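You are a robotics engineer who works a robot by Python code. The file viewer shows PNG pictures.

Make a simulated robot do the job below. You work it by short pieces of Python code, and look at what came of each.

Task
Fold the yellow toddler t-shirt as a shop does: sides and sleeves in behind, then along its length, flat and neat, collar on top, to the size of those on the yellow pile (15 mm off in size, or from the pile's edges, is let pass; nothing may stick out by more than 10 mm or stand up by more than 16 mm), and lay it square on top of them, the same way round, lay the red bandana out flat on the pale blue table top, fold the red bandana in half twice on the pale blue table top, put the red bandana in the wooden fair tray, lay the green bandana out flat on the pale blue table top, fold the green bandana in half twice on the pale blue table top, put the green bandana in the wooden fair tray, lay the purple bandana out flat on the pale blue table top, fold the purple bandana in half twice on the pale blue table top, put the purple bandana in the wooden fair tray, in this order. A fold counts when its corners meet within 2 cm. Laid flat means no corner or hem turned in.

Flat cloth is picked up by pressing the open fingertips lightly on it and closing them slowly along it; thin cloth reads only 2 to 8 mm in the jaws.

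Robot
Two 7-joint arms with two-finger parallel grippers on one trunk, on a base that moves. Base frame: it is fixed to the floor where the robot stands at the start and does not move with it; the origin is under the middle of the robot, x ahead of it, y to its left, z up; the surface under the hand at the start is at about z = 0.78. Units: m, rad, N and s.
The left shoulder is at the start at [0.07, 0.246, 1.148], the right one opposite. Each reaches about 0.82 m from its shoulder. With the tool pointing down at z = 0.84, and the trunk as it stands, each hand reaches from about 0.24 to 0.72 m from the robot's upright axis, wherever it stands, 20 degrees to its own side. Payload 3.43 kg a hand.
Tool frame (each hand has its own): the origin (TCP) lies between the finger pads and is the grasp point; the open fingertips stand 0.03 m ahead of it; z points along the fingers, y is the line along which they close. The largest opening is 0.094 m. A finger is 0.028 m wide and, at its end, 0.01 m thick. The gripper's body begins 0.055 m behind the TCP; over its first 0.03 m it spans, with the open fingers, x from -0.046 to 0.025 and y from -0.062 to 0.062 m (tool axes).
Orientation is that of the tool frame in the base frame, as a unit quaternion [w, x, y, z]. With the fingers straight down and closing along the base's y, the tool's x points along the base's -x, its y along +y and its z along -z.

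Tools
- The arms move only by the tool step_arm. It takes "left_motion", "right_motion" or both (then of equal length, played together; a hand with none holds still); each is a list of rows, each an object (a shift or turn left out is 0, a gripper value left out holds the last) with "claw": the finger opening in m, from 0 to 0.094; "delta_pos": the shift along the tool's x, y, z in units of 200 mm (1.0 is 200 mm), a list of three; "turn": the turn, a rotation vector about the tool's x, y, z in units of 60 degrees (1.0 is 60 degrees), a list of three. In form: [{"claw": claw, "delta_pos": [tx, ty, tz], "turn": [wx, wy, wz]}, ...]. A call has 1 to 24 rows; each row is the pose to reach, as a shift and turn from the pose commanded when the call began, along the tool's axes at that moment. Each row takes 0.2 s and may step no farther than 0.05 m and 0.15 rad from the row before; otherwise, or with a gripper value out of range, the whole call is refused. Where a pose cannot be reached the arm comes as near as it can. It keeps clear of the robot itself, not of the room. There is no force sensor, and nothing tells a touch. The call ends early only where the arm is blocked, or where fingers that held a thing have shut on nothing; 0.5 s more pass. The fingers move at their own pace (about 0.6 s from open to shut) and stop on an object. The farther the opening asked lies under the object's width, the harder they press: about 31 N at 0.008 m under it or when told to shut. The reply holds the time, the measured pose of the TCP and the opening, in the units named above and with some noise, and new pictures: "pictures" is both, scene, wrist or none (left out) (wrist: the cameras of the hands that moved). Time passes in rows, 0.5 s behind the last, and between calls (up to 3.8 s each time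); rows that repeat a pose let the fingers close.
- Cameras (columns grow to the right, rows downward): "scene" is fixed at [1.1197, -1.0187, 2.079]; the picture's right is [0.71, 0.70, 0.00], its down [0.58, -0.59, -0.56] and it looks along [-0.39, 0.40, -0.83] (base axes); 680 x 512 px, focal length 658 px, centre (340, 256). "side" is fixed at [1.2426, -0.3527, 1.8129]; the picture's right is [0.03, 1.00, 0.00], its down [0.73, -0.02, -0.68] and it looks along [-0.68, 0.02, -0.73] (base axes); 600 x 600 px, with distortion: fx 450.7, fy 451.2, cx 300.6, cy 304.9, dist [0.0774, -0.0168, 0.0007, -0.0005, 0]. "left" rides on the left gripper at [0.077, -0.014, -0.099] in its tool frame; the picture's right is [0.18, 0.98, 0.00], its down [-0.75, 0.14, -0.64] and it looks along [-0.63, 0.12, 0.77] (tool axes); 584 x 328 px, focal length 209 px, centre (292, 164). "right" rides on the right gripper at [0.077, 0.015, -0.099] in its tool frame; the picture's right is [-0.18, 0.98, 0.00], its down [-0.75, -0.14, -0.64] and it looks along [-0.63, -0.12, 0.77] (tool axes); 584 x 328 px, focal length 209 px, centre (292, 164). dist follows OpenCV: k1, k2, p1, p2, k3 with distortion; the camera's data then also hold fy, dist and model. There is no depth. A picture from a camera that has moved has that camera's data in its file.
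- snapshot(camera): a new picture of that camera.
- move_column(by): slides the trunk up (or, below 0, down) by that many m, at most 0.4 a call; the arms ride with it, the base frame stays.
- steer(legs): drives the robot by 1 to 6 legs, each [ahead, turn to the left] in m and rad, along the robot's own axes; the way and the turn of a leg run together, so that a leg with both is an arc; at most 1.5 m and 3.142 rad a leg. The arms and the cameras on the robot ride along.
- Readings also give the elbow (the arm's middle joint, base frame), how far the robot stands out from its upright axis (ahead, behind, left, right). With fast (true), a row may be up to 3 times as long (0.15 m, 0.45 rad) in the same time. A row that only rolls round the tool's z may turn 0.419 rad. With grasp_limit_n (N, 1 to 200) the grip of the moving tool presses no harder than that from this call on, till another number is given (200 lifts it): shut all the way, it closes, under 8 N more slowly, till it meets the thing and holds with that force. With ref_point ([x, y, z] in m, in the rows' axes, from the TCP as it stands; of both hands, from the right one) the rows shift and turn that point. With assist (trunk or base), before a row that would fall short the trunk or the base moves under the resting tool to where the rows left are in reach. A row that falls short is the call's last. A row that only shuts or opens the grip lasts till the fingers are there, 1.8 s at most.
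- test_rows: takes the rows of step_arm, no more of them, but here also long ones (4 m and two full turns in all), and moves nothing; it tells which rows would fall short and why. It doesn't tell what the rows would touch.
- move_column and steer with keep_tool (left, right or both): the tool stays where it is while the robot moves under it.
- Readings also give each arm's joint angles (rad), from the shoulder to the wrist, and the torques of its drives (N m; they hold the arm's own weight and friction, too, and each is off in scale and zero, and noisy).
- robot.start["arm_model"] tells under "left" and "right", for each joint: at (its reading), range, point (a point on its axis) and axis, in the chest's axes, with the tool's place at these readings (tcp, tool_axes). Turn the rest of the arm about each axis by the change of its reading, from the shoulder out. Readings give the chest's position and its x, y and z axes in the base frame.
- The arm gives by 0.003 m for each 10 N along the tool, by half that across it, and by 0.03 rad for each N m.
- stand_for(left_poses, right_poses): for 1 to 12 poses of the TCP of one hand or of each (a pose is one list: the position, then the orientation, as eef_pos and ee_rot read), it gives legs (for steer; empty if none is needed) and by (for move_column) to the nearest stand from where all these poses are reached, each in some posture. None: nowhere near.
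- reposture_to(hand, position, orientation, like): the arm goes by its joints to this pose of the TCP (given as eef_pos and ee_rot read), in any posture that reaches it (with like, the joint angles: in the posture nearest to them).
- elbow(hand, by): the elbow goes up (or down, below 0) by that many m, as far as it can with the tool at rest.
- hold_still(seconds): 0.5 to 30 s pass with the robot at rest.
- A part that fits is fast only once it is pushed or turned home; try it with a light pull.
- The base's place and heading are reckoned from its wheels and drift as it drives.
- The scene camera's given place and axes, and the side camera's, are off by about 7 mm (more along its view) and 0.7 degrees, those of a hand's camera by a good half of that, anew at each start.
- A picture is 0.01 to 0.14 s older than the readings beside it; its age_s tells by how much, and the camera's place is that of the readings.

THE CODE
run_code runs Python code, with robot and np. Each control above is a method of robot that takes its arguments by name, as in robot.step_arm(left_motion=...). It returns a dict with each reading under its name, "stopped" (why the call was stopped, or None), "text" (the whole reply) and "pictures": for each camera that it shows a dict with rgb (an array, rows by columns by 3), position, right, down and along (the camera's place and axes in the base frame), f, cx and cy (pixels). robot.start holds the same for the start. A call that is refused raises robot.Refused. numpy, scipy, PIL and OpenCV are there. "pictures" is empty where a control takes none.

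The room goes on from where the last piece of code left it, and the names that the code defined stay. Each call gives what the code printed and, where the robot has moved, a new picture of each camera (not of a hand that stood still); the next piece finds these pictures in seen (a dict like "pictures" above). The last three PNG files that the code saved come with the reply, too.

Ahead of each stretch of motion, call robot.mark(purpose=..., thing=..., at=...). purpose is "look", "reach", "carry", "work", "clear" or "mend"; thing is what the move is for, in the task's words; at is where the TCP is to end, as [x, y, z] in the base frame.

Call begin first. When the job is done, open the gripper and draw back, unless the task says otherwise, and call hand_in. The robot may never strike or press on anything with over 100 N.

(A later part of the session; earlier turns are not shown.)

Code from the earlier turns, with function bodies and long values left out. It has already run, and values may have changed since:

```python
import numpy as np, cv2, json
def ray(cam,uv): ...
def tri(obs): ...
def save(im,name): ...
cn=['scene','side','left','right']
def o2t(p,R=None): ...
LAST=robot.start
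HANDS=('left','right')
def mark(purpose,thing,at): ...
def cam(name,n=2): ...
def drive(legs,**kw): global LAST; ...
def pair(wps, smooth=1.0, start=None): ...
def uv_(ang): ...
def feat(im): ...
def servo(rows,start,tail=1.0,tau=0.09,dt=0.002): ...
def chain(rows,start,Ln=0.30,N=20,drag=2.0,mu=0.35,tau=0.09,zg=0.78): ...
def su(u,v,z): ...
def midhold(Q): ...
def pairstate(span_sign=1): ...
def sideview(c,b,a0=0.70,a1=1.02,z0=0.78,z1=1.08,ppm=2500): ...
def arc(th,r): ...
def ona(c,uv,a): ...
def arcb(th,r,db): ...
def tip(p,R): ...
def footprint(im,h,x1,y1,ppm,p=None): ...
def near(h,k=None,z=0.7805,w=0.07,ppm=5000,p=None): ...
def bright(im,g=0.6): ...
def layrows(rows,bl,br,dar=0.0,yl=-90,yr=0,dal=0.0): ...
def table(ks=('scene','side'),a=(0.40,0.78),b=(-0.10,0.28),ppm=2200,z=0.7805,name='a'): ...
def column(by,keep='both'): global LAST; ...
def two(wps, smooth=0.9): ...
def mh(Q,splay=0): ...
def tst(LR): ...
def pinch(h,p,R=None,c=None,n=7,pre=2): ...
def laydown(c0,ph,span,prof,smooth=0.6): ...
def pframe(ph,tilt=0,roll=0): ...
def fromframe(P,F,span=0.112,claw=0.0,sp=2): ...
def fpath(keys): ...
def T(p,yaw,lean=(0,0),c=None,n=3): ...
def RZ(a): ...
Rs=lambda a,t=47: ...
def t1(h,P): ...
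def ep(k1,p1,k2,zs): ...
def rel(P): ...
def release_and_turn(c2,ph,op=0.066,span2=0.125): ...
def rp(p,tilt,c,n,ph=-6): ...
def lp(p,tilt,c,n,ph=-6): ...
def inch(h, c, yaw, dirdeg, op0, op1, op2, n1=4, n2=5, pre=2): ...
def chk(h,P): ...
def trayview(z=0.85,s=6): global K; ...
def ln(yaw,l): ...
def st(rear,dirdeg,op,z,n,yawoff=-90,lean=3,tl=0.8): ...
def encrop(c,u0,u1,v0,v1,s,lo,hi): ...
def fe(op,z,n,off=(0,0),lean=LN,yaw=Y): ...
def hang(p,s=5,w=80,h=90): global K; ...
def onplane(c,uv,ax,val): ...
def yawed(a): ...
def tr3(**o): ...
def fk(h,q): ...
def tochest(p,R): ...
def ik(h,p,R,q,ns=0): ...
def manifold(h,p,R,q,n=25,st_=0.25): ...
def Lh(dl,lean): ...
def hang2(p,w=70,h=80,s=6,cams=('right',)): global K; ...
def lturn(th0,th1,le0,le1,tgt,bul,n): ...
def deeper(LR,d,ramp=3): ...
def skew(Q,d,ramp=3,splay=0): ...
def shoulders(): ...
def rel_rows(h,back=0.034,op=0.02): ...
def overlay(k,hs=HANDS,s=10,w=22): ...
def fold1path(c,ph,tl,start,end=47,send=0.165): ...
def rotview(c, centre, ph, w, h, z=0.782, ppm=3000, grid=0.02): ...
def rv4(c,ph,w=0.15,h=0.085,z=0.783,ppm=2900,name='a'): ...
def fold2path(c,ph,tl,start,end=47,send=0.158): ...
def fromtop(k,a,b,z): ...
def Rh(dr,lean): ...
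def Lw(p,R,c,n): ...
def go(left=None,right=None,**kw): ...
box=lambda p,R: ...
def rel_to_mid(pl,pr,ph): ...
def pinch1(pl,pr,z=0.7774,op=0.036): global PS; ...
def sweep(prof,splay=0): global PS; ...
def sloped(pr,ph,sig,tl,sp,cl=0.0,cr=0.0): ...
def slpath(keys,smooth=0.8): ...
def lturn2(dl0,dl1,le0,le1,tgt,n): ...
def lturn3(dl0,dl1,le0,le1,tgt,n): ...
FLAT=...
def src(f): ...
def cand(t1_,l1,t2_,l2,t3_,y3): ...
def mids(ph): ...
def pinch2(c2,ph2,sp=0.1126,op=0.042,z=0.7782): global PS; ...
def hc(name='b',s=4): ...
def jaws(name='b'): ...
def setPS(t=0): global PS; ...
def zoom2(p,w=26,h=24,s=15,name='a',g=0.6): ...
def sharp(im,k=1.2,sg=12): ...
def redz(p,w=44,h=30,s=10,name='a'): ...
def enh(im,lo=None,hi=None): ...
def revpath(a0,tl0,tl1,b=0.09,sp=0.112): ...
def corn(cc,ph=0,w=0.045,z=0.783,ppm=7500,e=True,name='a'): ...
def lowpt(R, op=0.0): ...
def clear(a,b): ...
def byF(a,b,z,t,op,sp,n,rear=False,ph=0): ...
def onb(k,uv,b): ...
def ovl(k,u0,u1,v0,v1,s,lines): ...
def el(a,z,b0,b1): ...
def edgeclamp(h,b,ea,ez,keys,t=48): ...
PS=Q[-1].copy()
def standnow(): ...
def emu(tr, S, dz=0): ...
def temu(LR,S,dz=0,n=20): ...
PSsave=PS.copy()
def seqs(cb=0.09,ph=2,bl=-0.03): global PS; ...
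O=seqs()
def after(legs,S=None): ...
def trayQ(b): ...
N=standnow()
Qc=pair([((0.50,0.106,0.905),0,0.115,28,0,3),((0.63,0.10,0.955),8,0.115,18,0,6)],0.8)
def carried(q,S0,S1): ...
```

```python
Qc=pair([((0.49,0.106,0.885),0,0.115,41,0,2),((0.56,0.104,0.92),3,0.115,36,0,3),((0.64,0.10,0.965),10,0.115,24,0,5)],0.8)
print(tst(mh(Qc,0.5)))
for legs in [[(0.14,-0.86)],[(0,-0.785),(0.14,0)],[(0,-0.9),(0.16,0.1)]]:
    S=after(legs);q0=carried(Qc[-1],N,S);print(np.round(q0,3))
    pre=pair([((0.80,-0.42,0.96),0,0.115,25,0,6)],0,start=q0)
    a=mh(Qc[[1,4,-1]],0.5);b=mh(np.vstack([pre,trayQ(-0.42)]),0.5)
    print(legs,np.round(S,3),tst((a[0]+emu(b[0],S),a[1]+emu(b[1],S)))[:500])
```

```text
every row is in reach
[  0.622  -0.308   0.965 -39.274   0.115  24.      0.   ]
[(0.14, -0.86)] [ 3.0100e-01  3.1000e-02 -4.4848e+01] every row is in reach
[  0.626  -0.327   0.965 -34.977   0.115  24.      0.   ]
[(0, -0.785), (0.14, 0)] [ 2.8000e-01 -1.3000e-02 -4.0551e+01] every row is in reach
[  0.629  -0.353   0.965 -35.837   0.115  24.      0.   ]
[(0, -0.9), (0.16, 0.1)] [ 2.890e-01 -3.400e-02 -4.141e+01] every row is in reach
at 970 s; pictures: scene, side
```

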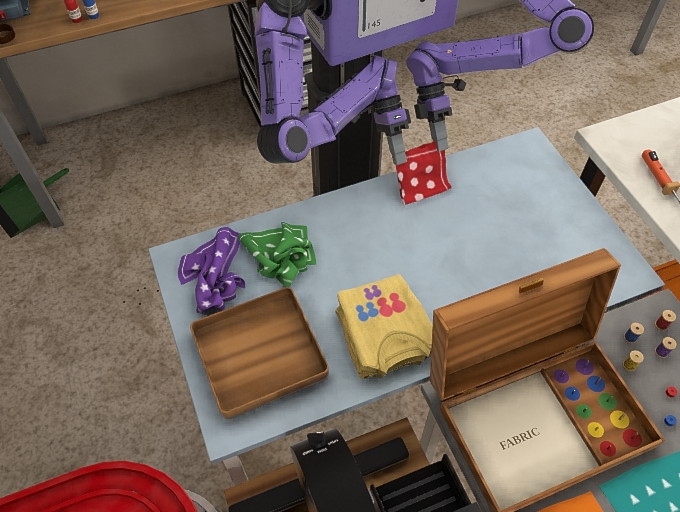

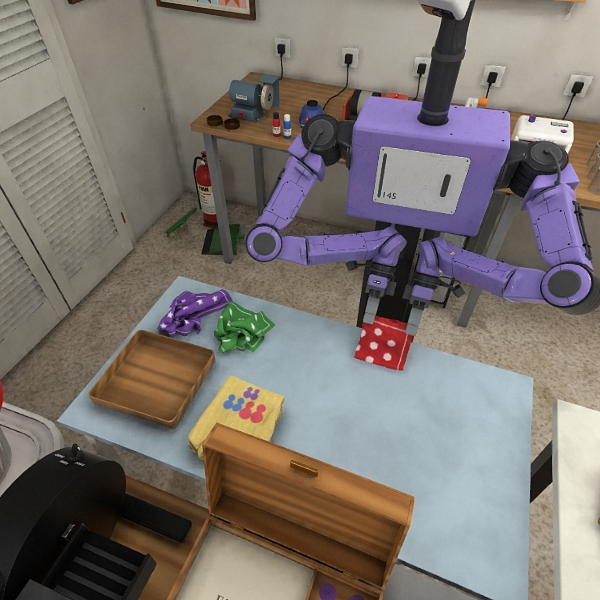

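```python
Qc=pair([((0.49,0.106,0.885),0,0.115,41,0,2),((0.56,0.104,0.925),3,0.115,36,0,3),((0.64,0.10,0.985),10,0.115,24,0,5)],0.8)
mark('carry','red bandana',(0.755,-0.42,0.83))
go(*mh(Qc,0.5));PS=Qc[-1].copy()
hang2([0.65,0.1,0.94],w=50,h=50,s=7,cams=('left','right'))
```

```text
left at [0.6191 0.1555 1.0113] off mm [ 1.1  0.7 -1.1] rot [-0.001 -0.003 -0.006] grip 0.0046 q [ 1.64  0.5   1.29  2.06 -1.58 -1.63  0.66]
right at [0.6375 0.0431 1.0111] off mm [-0.5  2.1 -1.3] rot [-0.001 -0.002  0.   ] grip 0.0029 q [ 1.35  0.68  1.56  2.11 -1.68 -1.72  0.32]
at 974 s; pictures: scene, right, left, side, a.png, b.png
```

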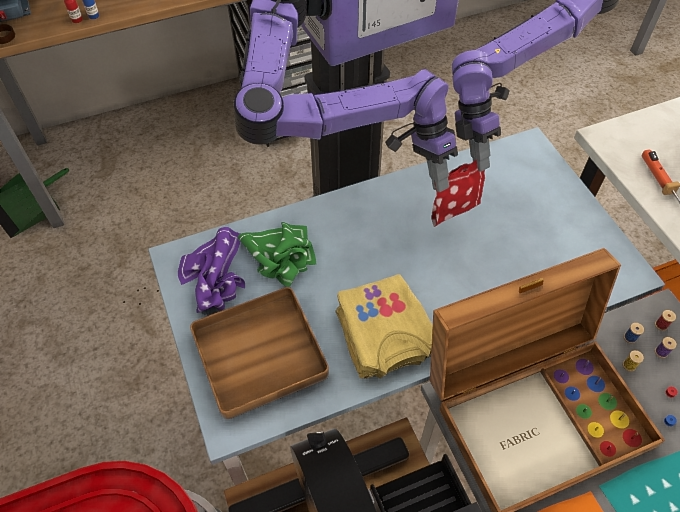

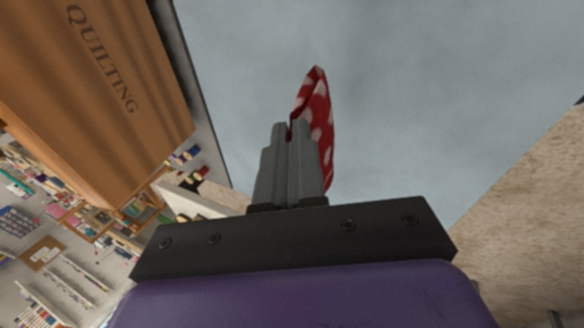

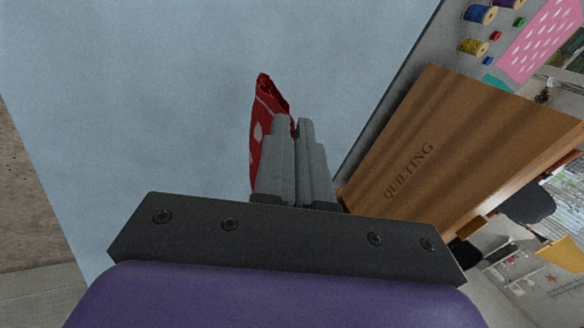

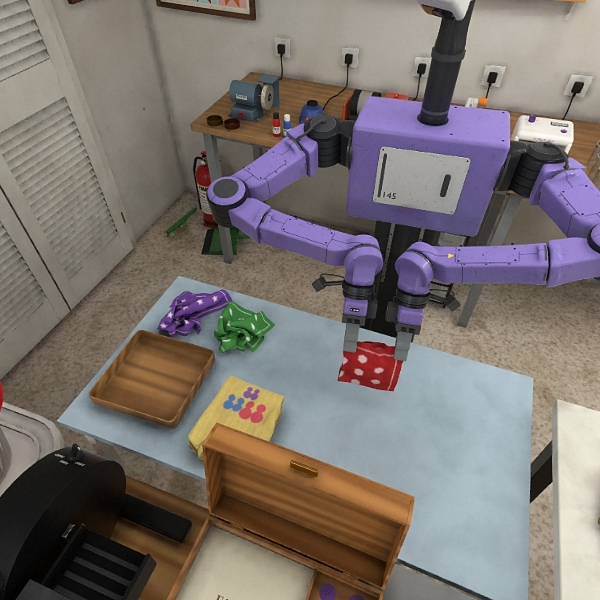

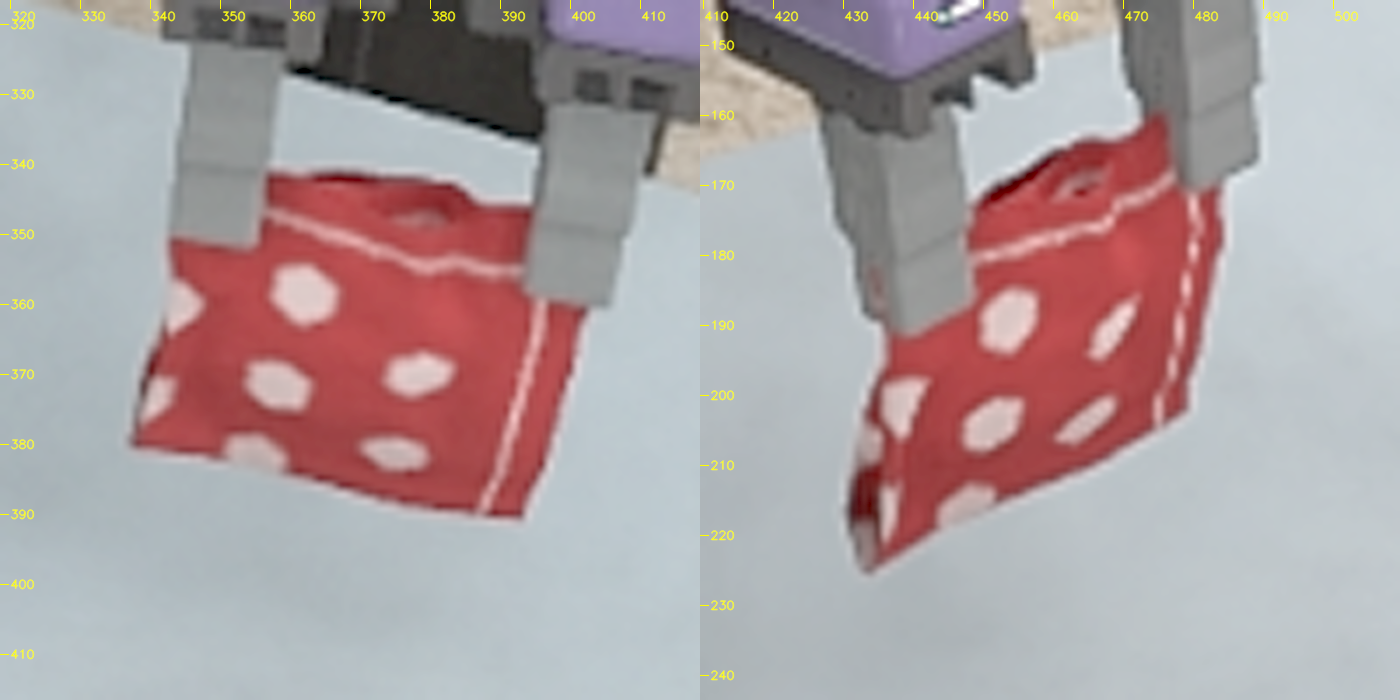

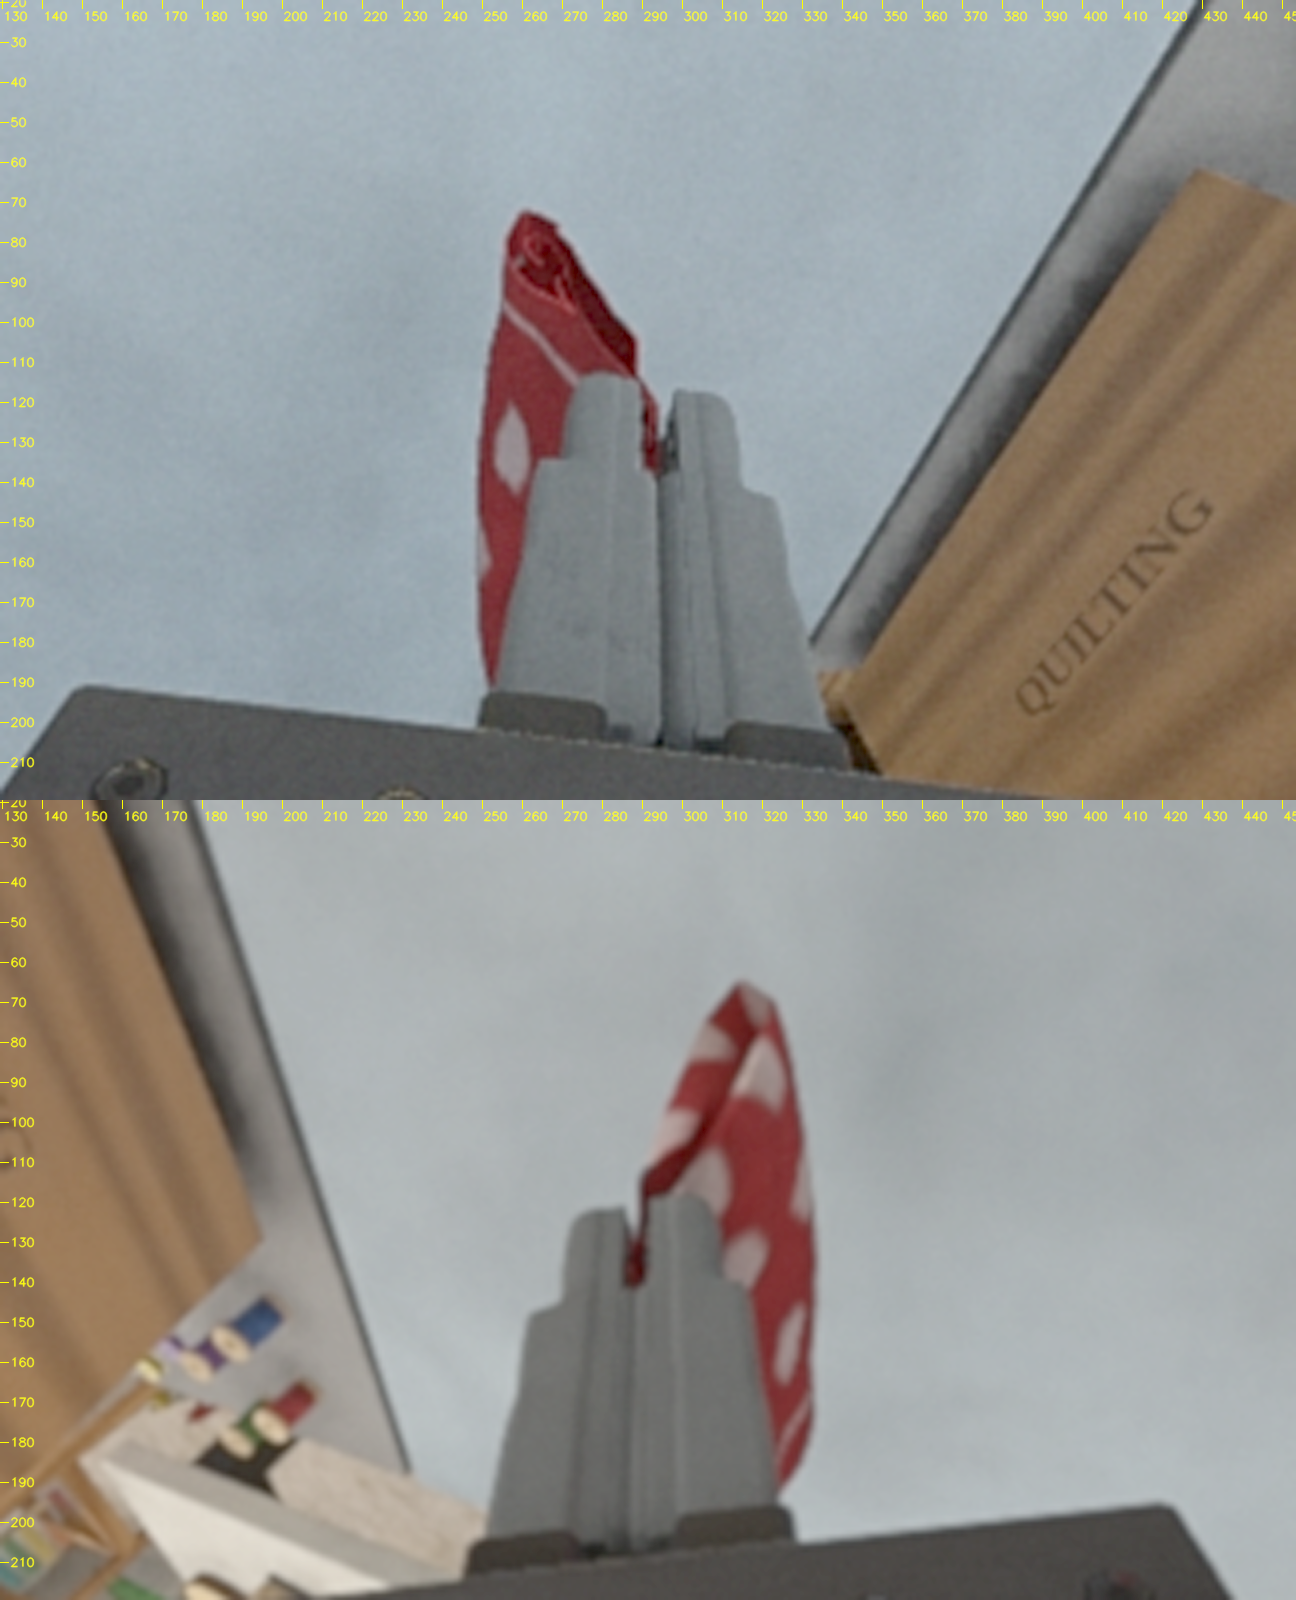

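```python
N=standnow();S=after([(0,-0.8),(0.14,0)])
print([k for k in LAST if 'elbow' in k],LAST['stands out'])
for h in HANDS:
    e=o2t(np.array(LAST[h+'_elbow']));print(h,np.round(e,3),np.round(carried([*e,0],N,S),3))
```

```text
['left_elbow', 'right_elbow'] [0.48, 0.27, 0.43, 0.47]
left [0.482 0.463 1.269] [ 7.7100e-01  3.3000e-02  1.2690e+00 -4.5837e+01]
right [ 0.512 -0.303  1.205] [  0.242  -0.523   1.205 -45.837]
at 974 s; pictures: none, as the robot has not moved
```

```python
drive([[0,-0.8],[0.14,0]])
print(standnow());setPS(24)
K={k:cam(k,3) for k in cn}
save(np.vstack([bright(K['left']['rgb']),bright(K['right']['rgb'])]),'c')
```

```text
[0.244, -0.1208, -1.151] [0.49, 0.27, 0.43, 0.47]
left at [ 0.6348 -0.2887  1.0106] off mm [ 1.3 -0.1 -1.8] rot [ 0.006 -0.001 -0.005] grip 0.0029 q [ 1.64  0.5   1.29  2.05 -1.57 -1.63  0.66]
right at [ 0.5646 -0.3789  1.0096] off mm [ 0.8  1.8 -2.8] rot [-0.003 -0.     0.001] grip 0.0029 q [ 1.35  0.68  1.56  2.11 -1.69 -1.72  0.32]
[ 2.74926076e-01 -1.58470625e-02 -4.27172179e+01  1.25970000e+00]
[  0.6083  -0.342    0.985  -37.1439   0.115   24.       0.    ]
at 978 s; pictures: scene, right, left, side, c.png
```

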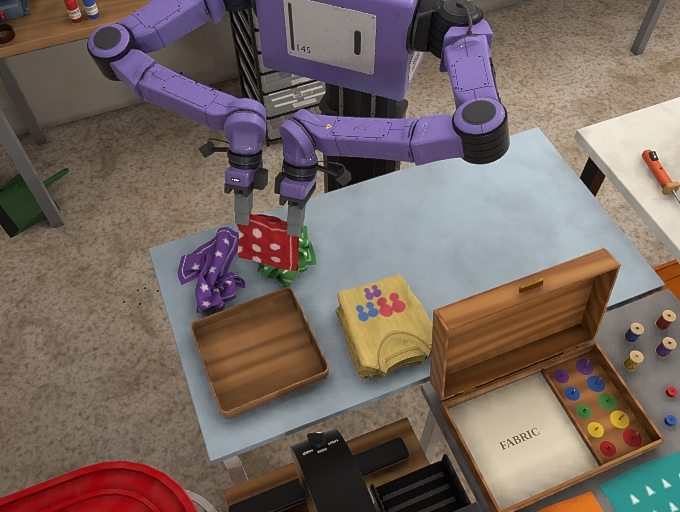

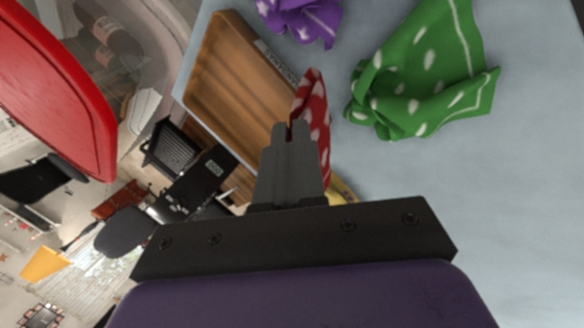

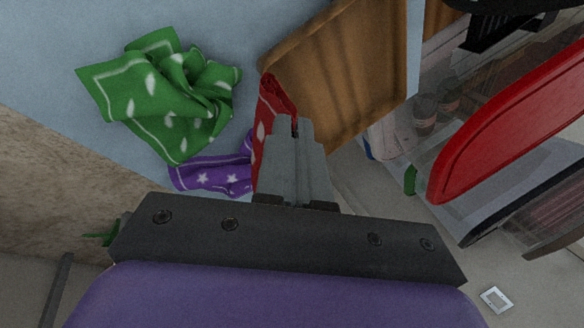

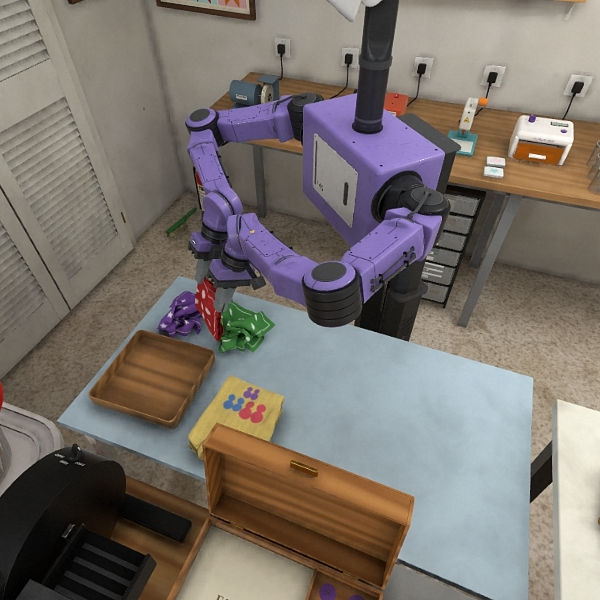

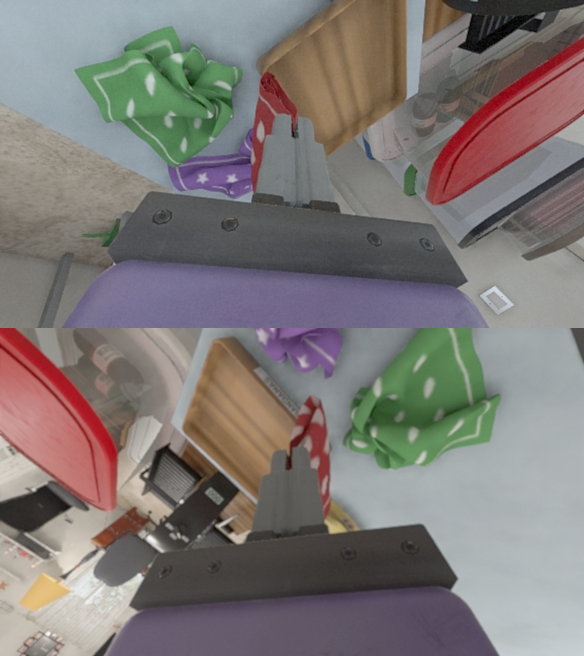

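```python
KG1=dict(K)
table(ks=('left','right','side'),a=(0.38,0.72),b=(-0.46,-0.16),ppm=2000,name='c')
hang2([0.62,-0.35,0.95],w=50,h=50,s=7,cams=('left','right'))
```

```text
at 978 s; pictures: c.png, a.png, b.png
```

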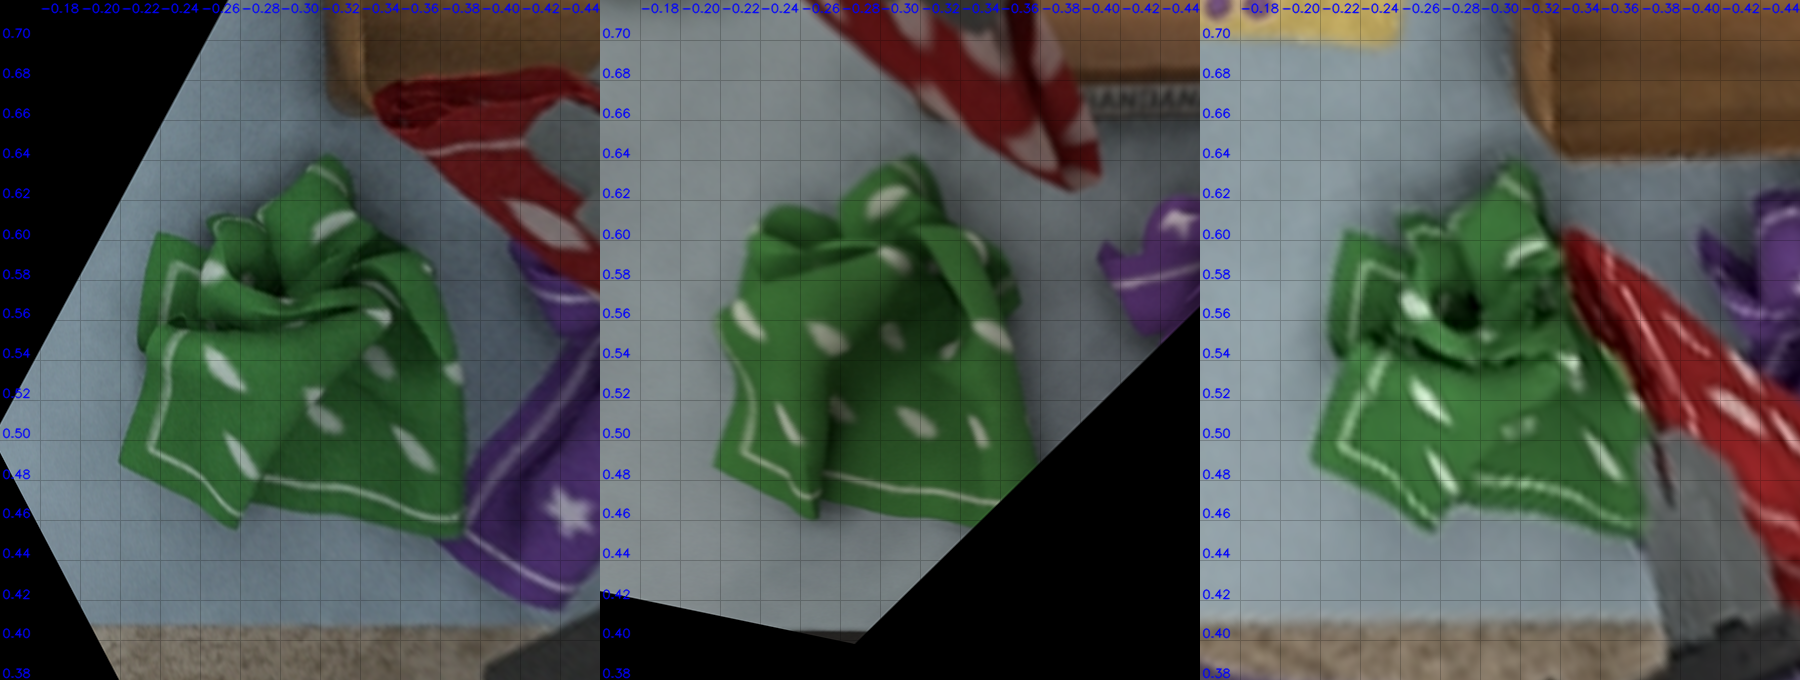

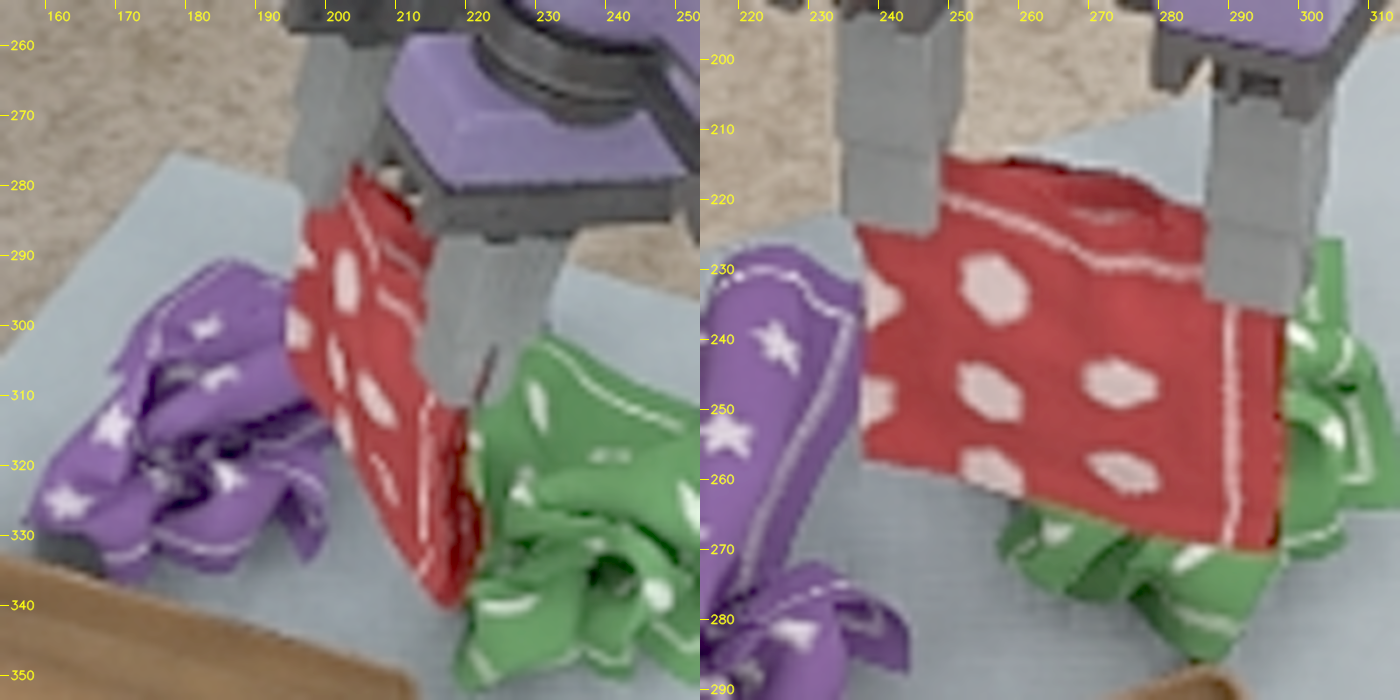

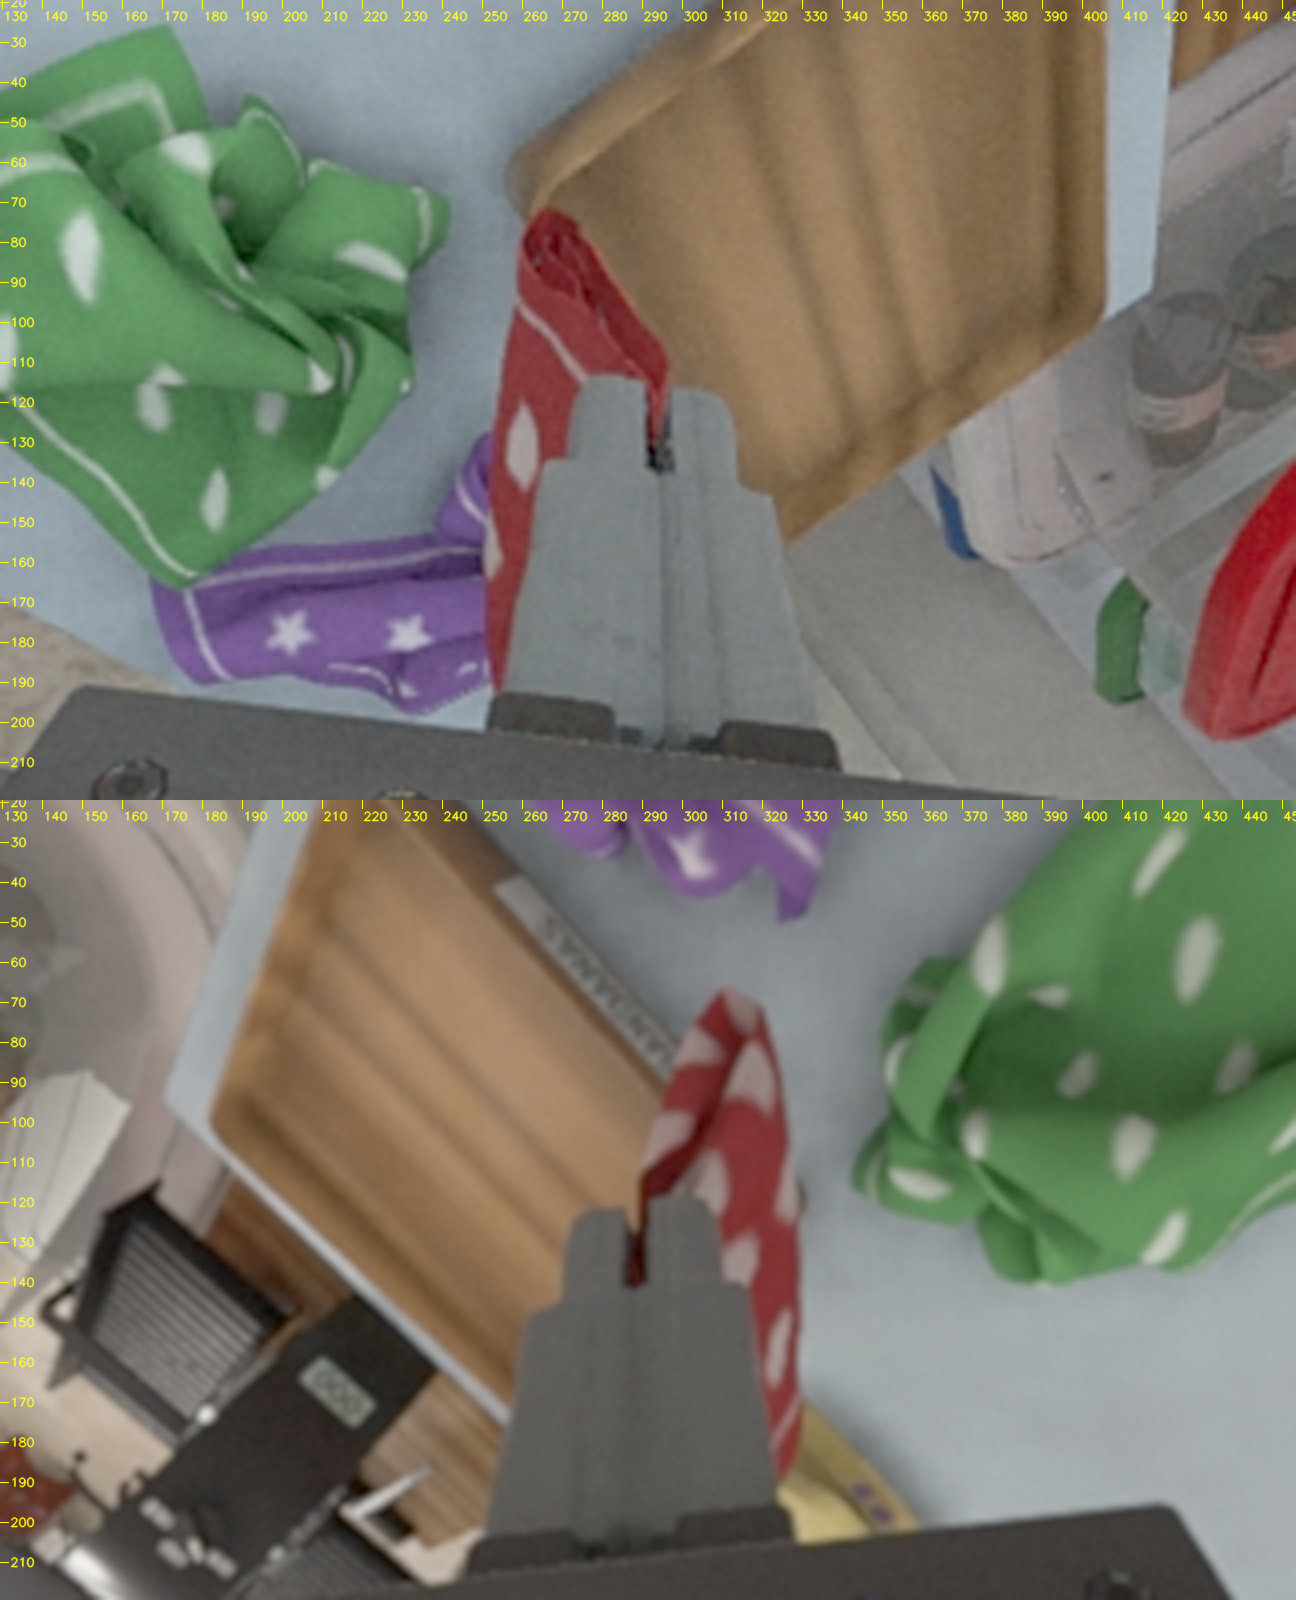

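```python
Q=pair([((0.76,-0.41,0.965),-10,0.115,33,0,7),((0.832,-0.425,0.925),0,0.115,43,0,4)],0.9)
Q2=pair([((0.832,-0.425,0.89),0,0.115,44,0,2),((0.812,-0.425,0.868),0,0.115,44,0,1),((0.79,-0.425,0.845),0,0.115,43,0,1),((0.771,-0.425,0.823),0,0.115,42,0,1),((0.76,-0.425,0.808),0,0.115,40,0,2)],0,start=Q[-1])
r=tst(mh(np.vstack([Q,Q2]),0.5));print(r)
if 'every' in r:
    go(*mh(Q,0.5));PS=Q[-1].copy()
    hang2([0.83,-0.425,0.87],w=60,h=55,s=6,cams=('left','right'))
```

```text
every row is in reach
left at [ 0.811  -0.3668  0.946 ] off mm [-0.5  0.4 -0.9] rot [ 0.005  0.    -0.007] grip 0.0029 q [ 1.5   0.16  1.14  1.21 -1.73 -1.65  0.94]
right at [ 0.8112 -0.4799  0.9453] off mm [-0.3  2.9 -1.6] rot [-0.004  0.001 -0.001] grip 0.0029 q [ 1.19  0.1   1.74  0.76 -1.64 -0.75 -1.52]
at 981 s; pictures: scene, right, left, side, a.png, b.png
```

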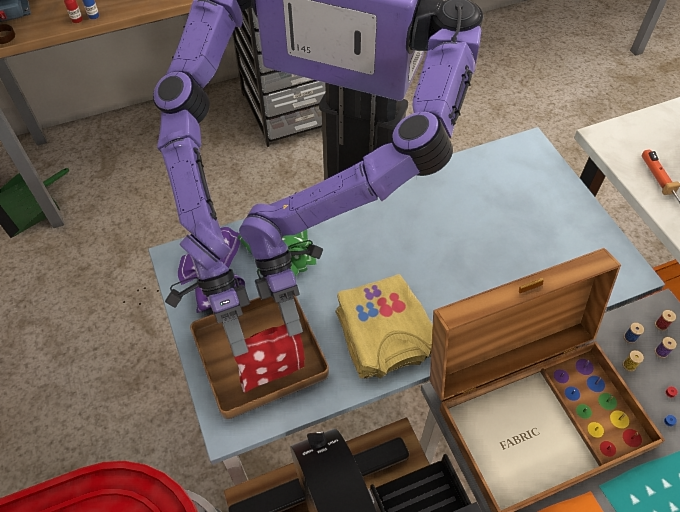

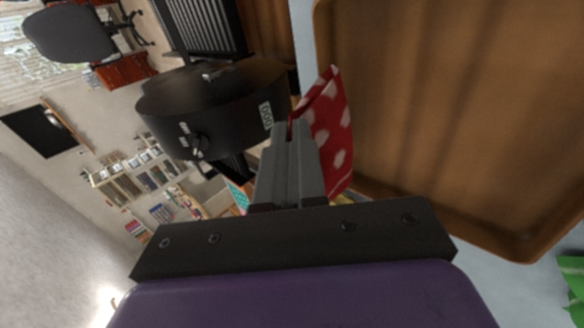

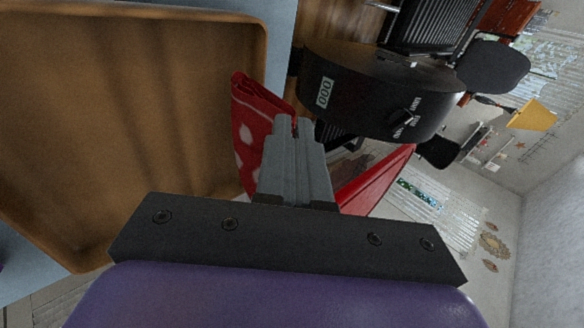

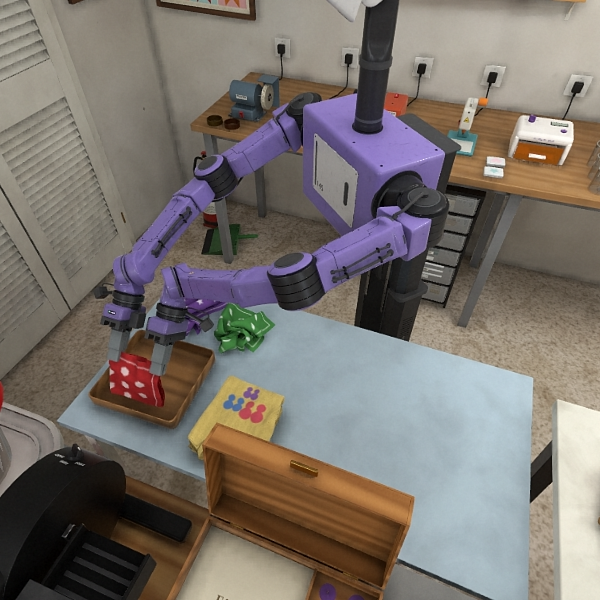

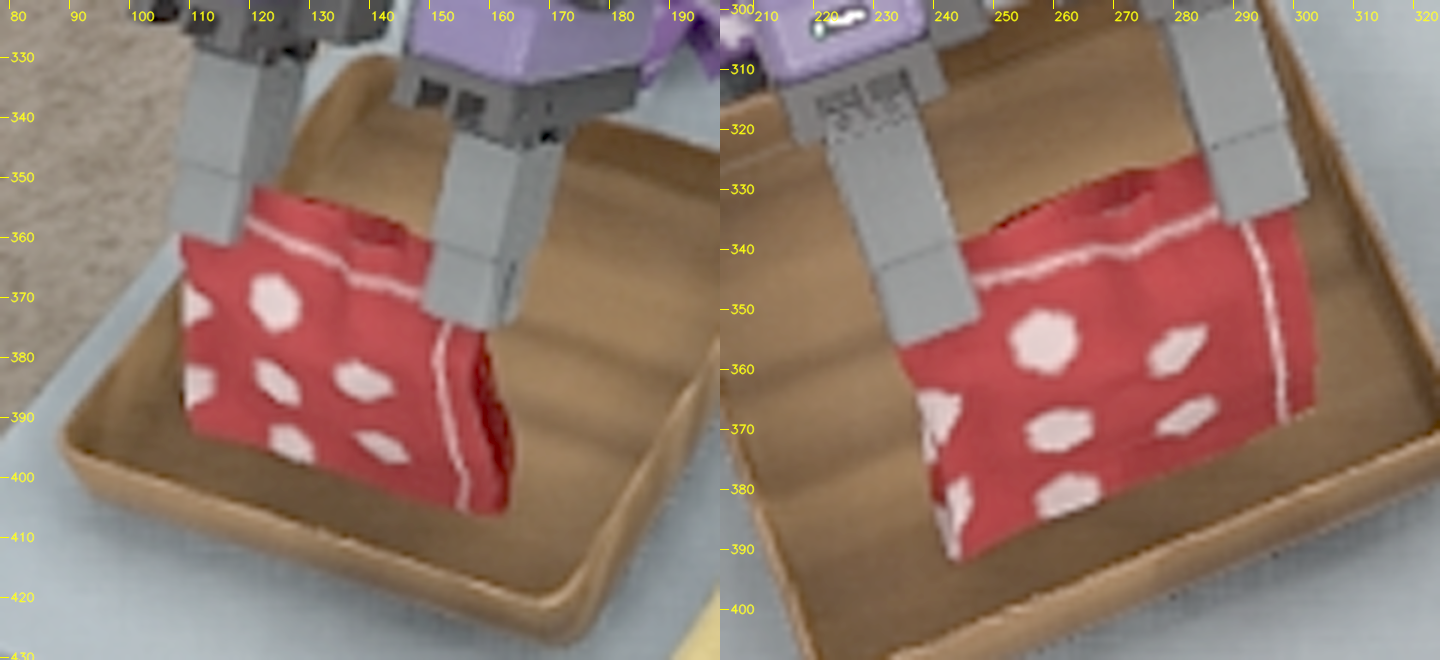

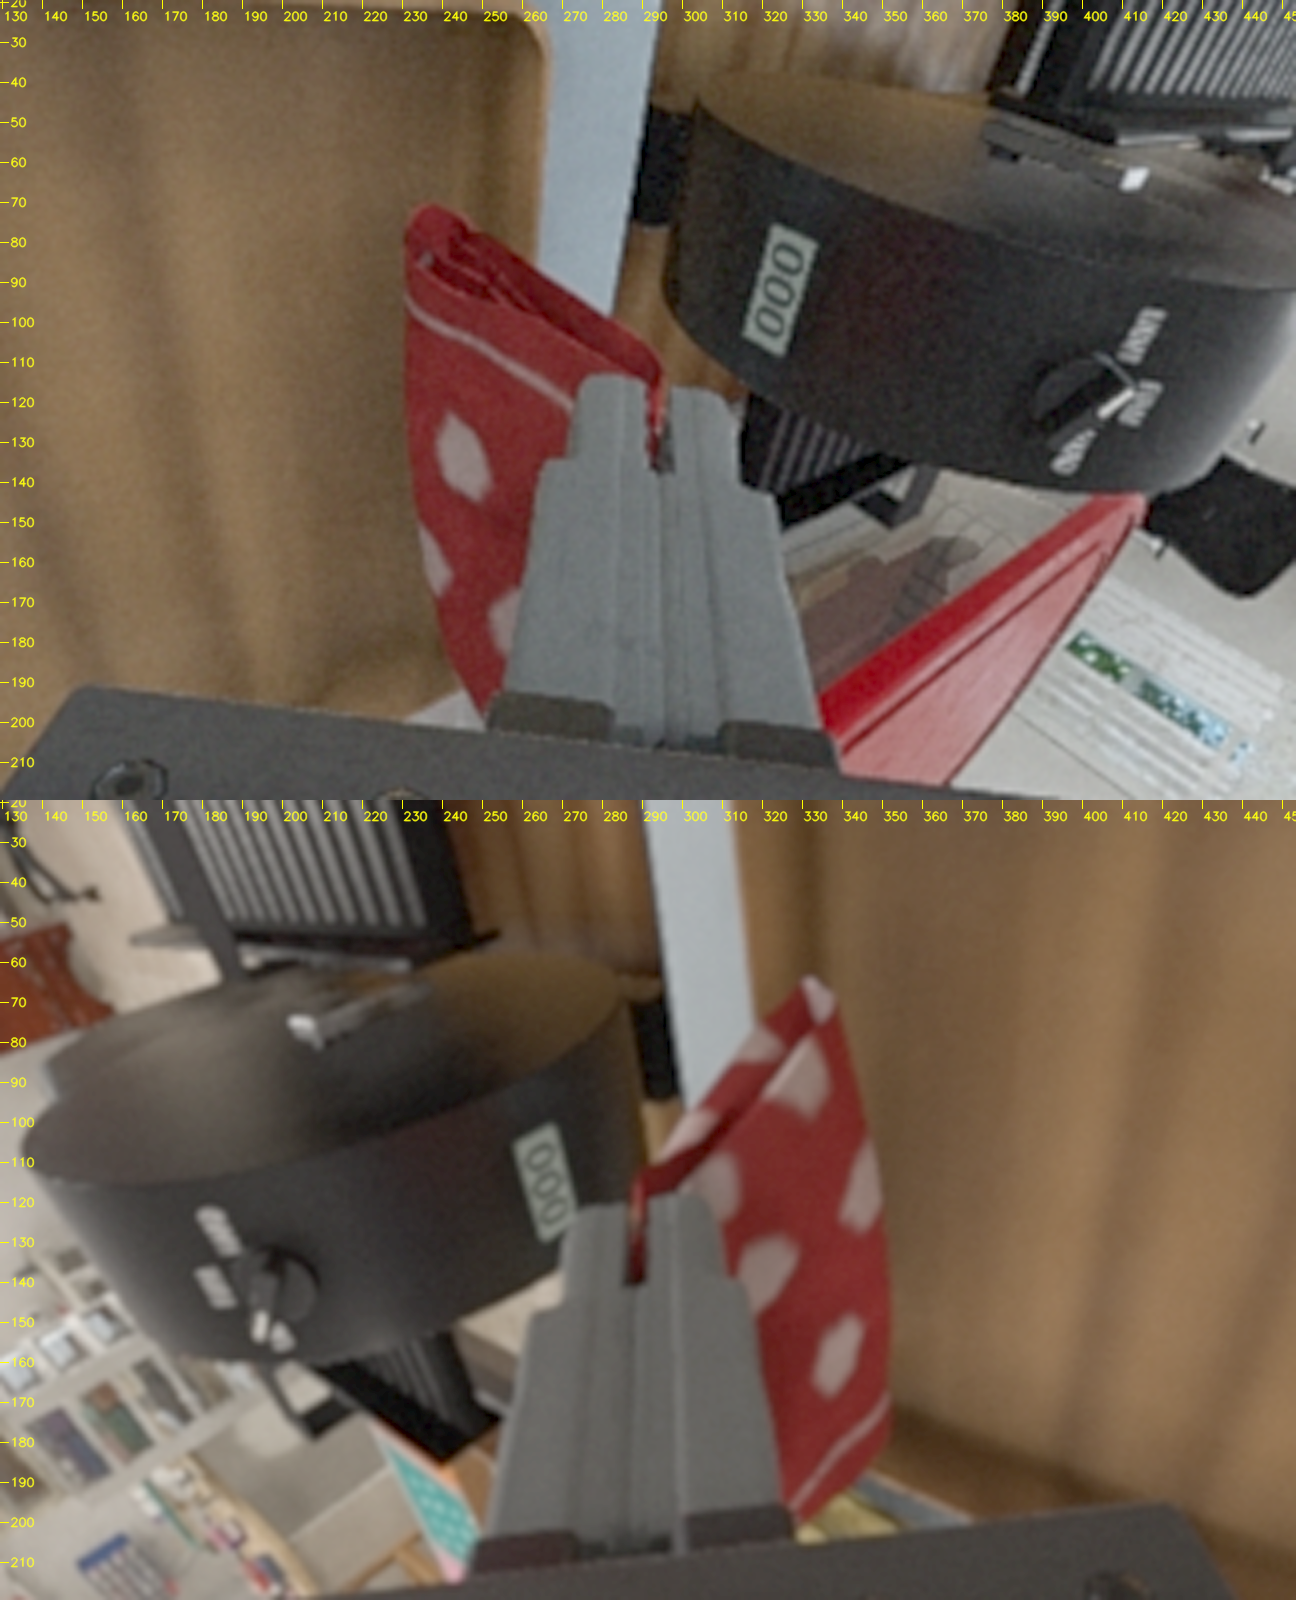

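```python
print(src(tr3));print(src(tri))
print(tr3(side=(161.5,406),scene=(303.5,366),left=(237,73)) if 0 else '')
def tq(**o):
    A=np.zeros((3,3));B=np.zeros(3);rs=[]
    for k,uv in o.items():
        d=ray(K[k],np.array(uv,float));d=d/np.linalg.norm(d);M=np.eye(3)-np.outer(d,d);A+=M;B+=M@K[k]['position'];rs.append((M,K[k]['position']))
    p=np.linalg.solve(A,B);return np.round(p,4),[round(float(np.linalg.norm(M@(p-c))*1e3),1) for M,c in rs]
print(tq(side=(161.5,406),scene=(303.5,366),left=(237,73)))
print(tq(side=(109.5,392.5),scene=(244,392),right=(333,65)))
table(ks=('scene','side'),a=(0.62,0.94),b=(-0.6,-0.26),ppm=2200,z=0.817)
```

```text
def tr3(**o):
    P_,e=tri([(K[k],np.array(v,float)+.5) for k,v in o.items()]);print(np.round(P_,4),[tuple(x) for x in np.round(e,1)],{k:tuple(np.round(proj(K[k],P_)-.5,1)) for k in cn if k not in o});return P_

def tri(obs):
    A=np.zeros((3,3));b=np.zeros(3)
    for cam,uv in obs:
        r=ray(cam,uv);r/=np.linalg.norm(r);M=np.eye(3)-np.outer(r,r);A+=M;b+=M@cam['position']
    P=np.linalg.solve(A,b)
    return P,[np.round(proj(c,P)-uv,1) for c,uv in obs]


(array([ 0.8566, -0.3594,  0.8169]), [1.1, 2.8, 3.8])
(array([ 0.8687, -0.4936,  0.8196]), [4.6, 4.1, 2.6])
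at 981 s; pictures: a.png
```

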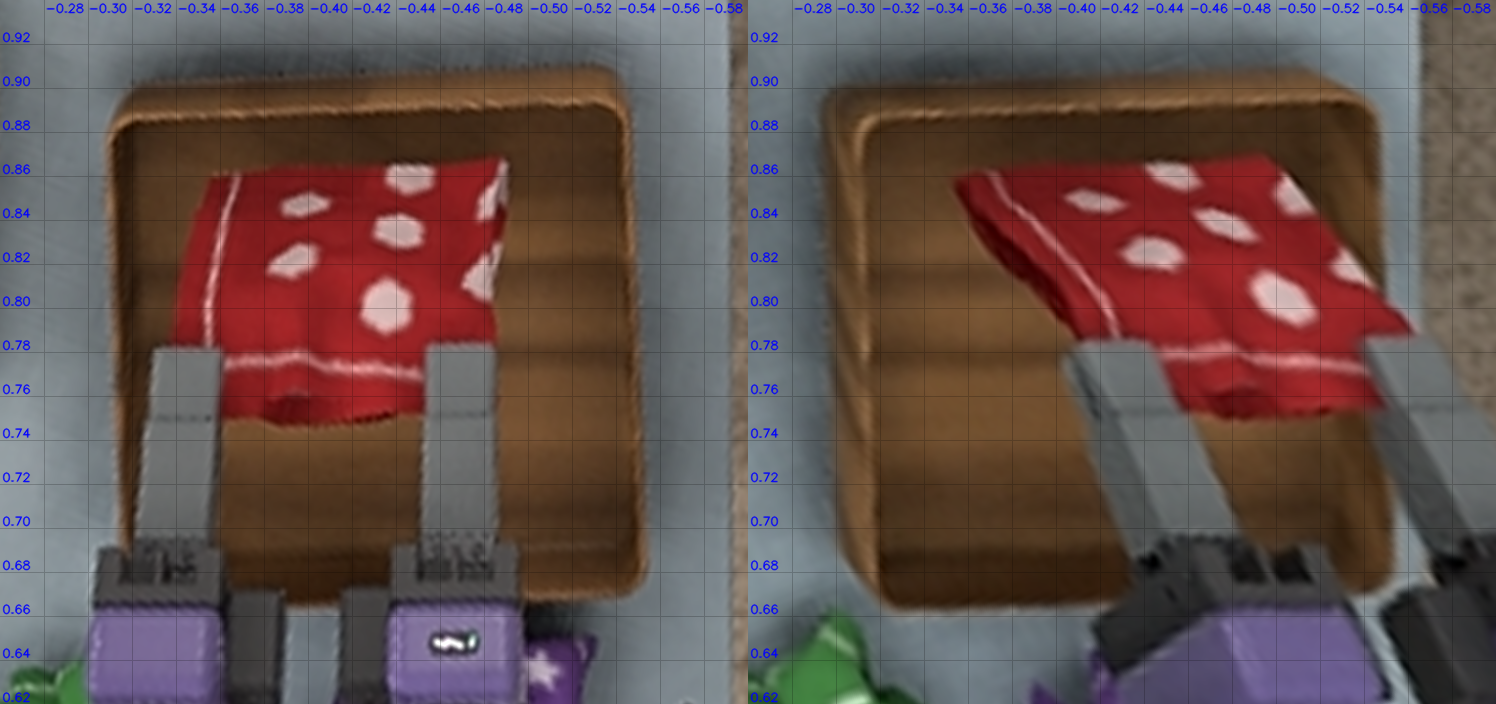

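```python
Q2=pair([((a,-0.426,z),p,0.115,t,0,n) for a,z,t,p,n in[(0.836,0.898,44,0.5,2),(0.816,0.884,44,1,1),(0.795,0.866,43.5,1.5,1),(0.776,0.845,42.5,1.5,1),(0.761,0.824,41.5,1.5,1),(0.753,0.809,40.5,1.5,2)]],0)
go(*mh(Q2,0.5));PS=Q2[-1].copy()
hang2([0.80,-0.425,0.80],w=60,h=55,s=6,cams=('left','right'))
```

```text
left at [ 0.7316 -0.3678  0.8301] off mm [-0.4  0.9 -1.7] rot [ 0.003 -0.003 -0.004] grip 0.0029 q [ 1.25 -0.04  1.08  0.99 -1.82 -1.58  1.08]
right at [ 0.7346 -0.482   0.83  ] off mm [-0.5  2.3 -1.8] rot [-0.007  0.     0.003] grip 0.0029 q [ 1.    0.26  1.68  0.9  -1.72 -0.58 -1.6 ]
at 983 s; pictures: scene, right, left, side, a.png, b.png
```

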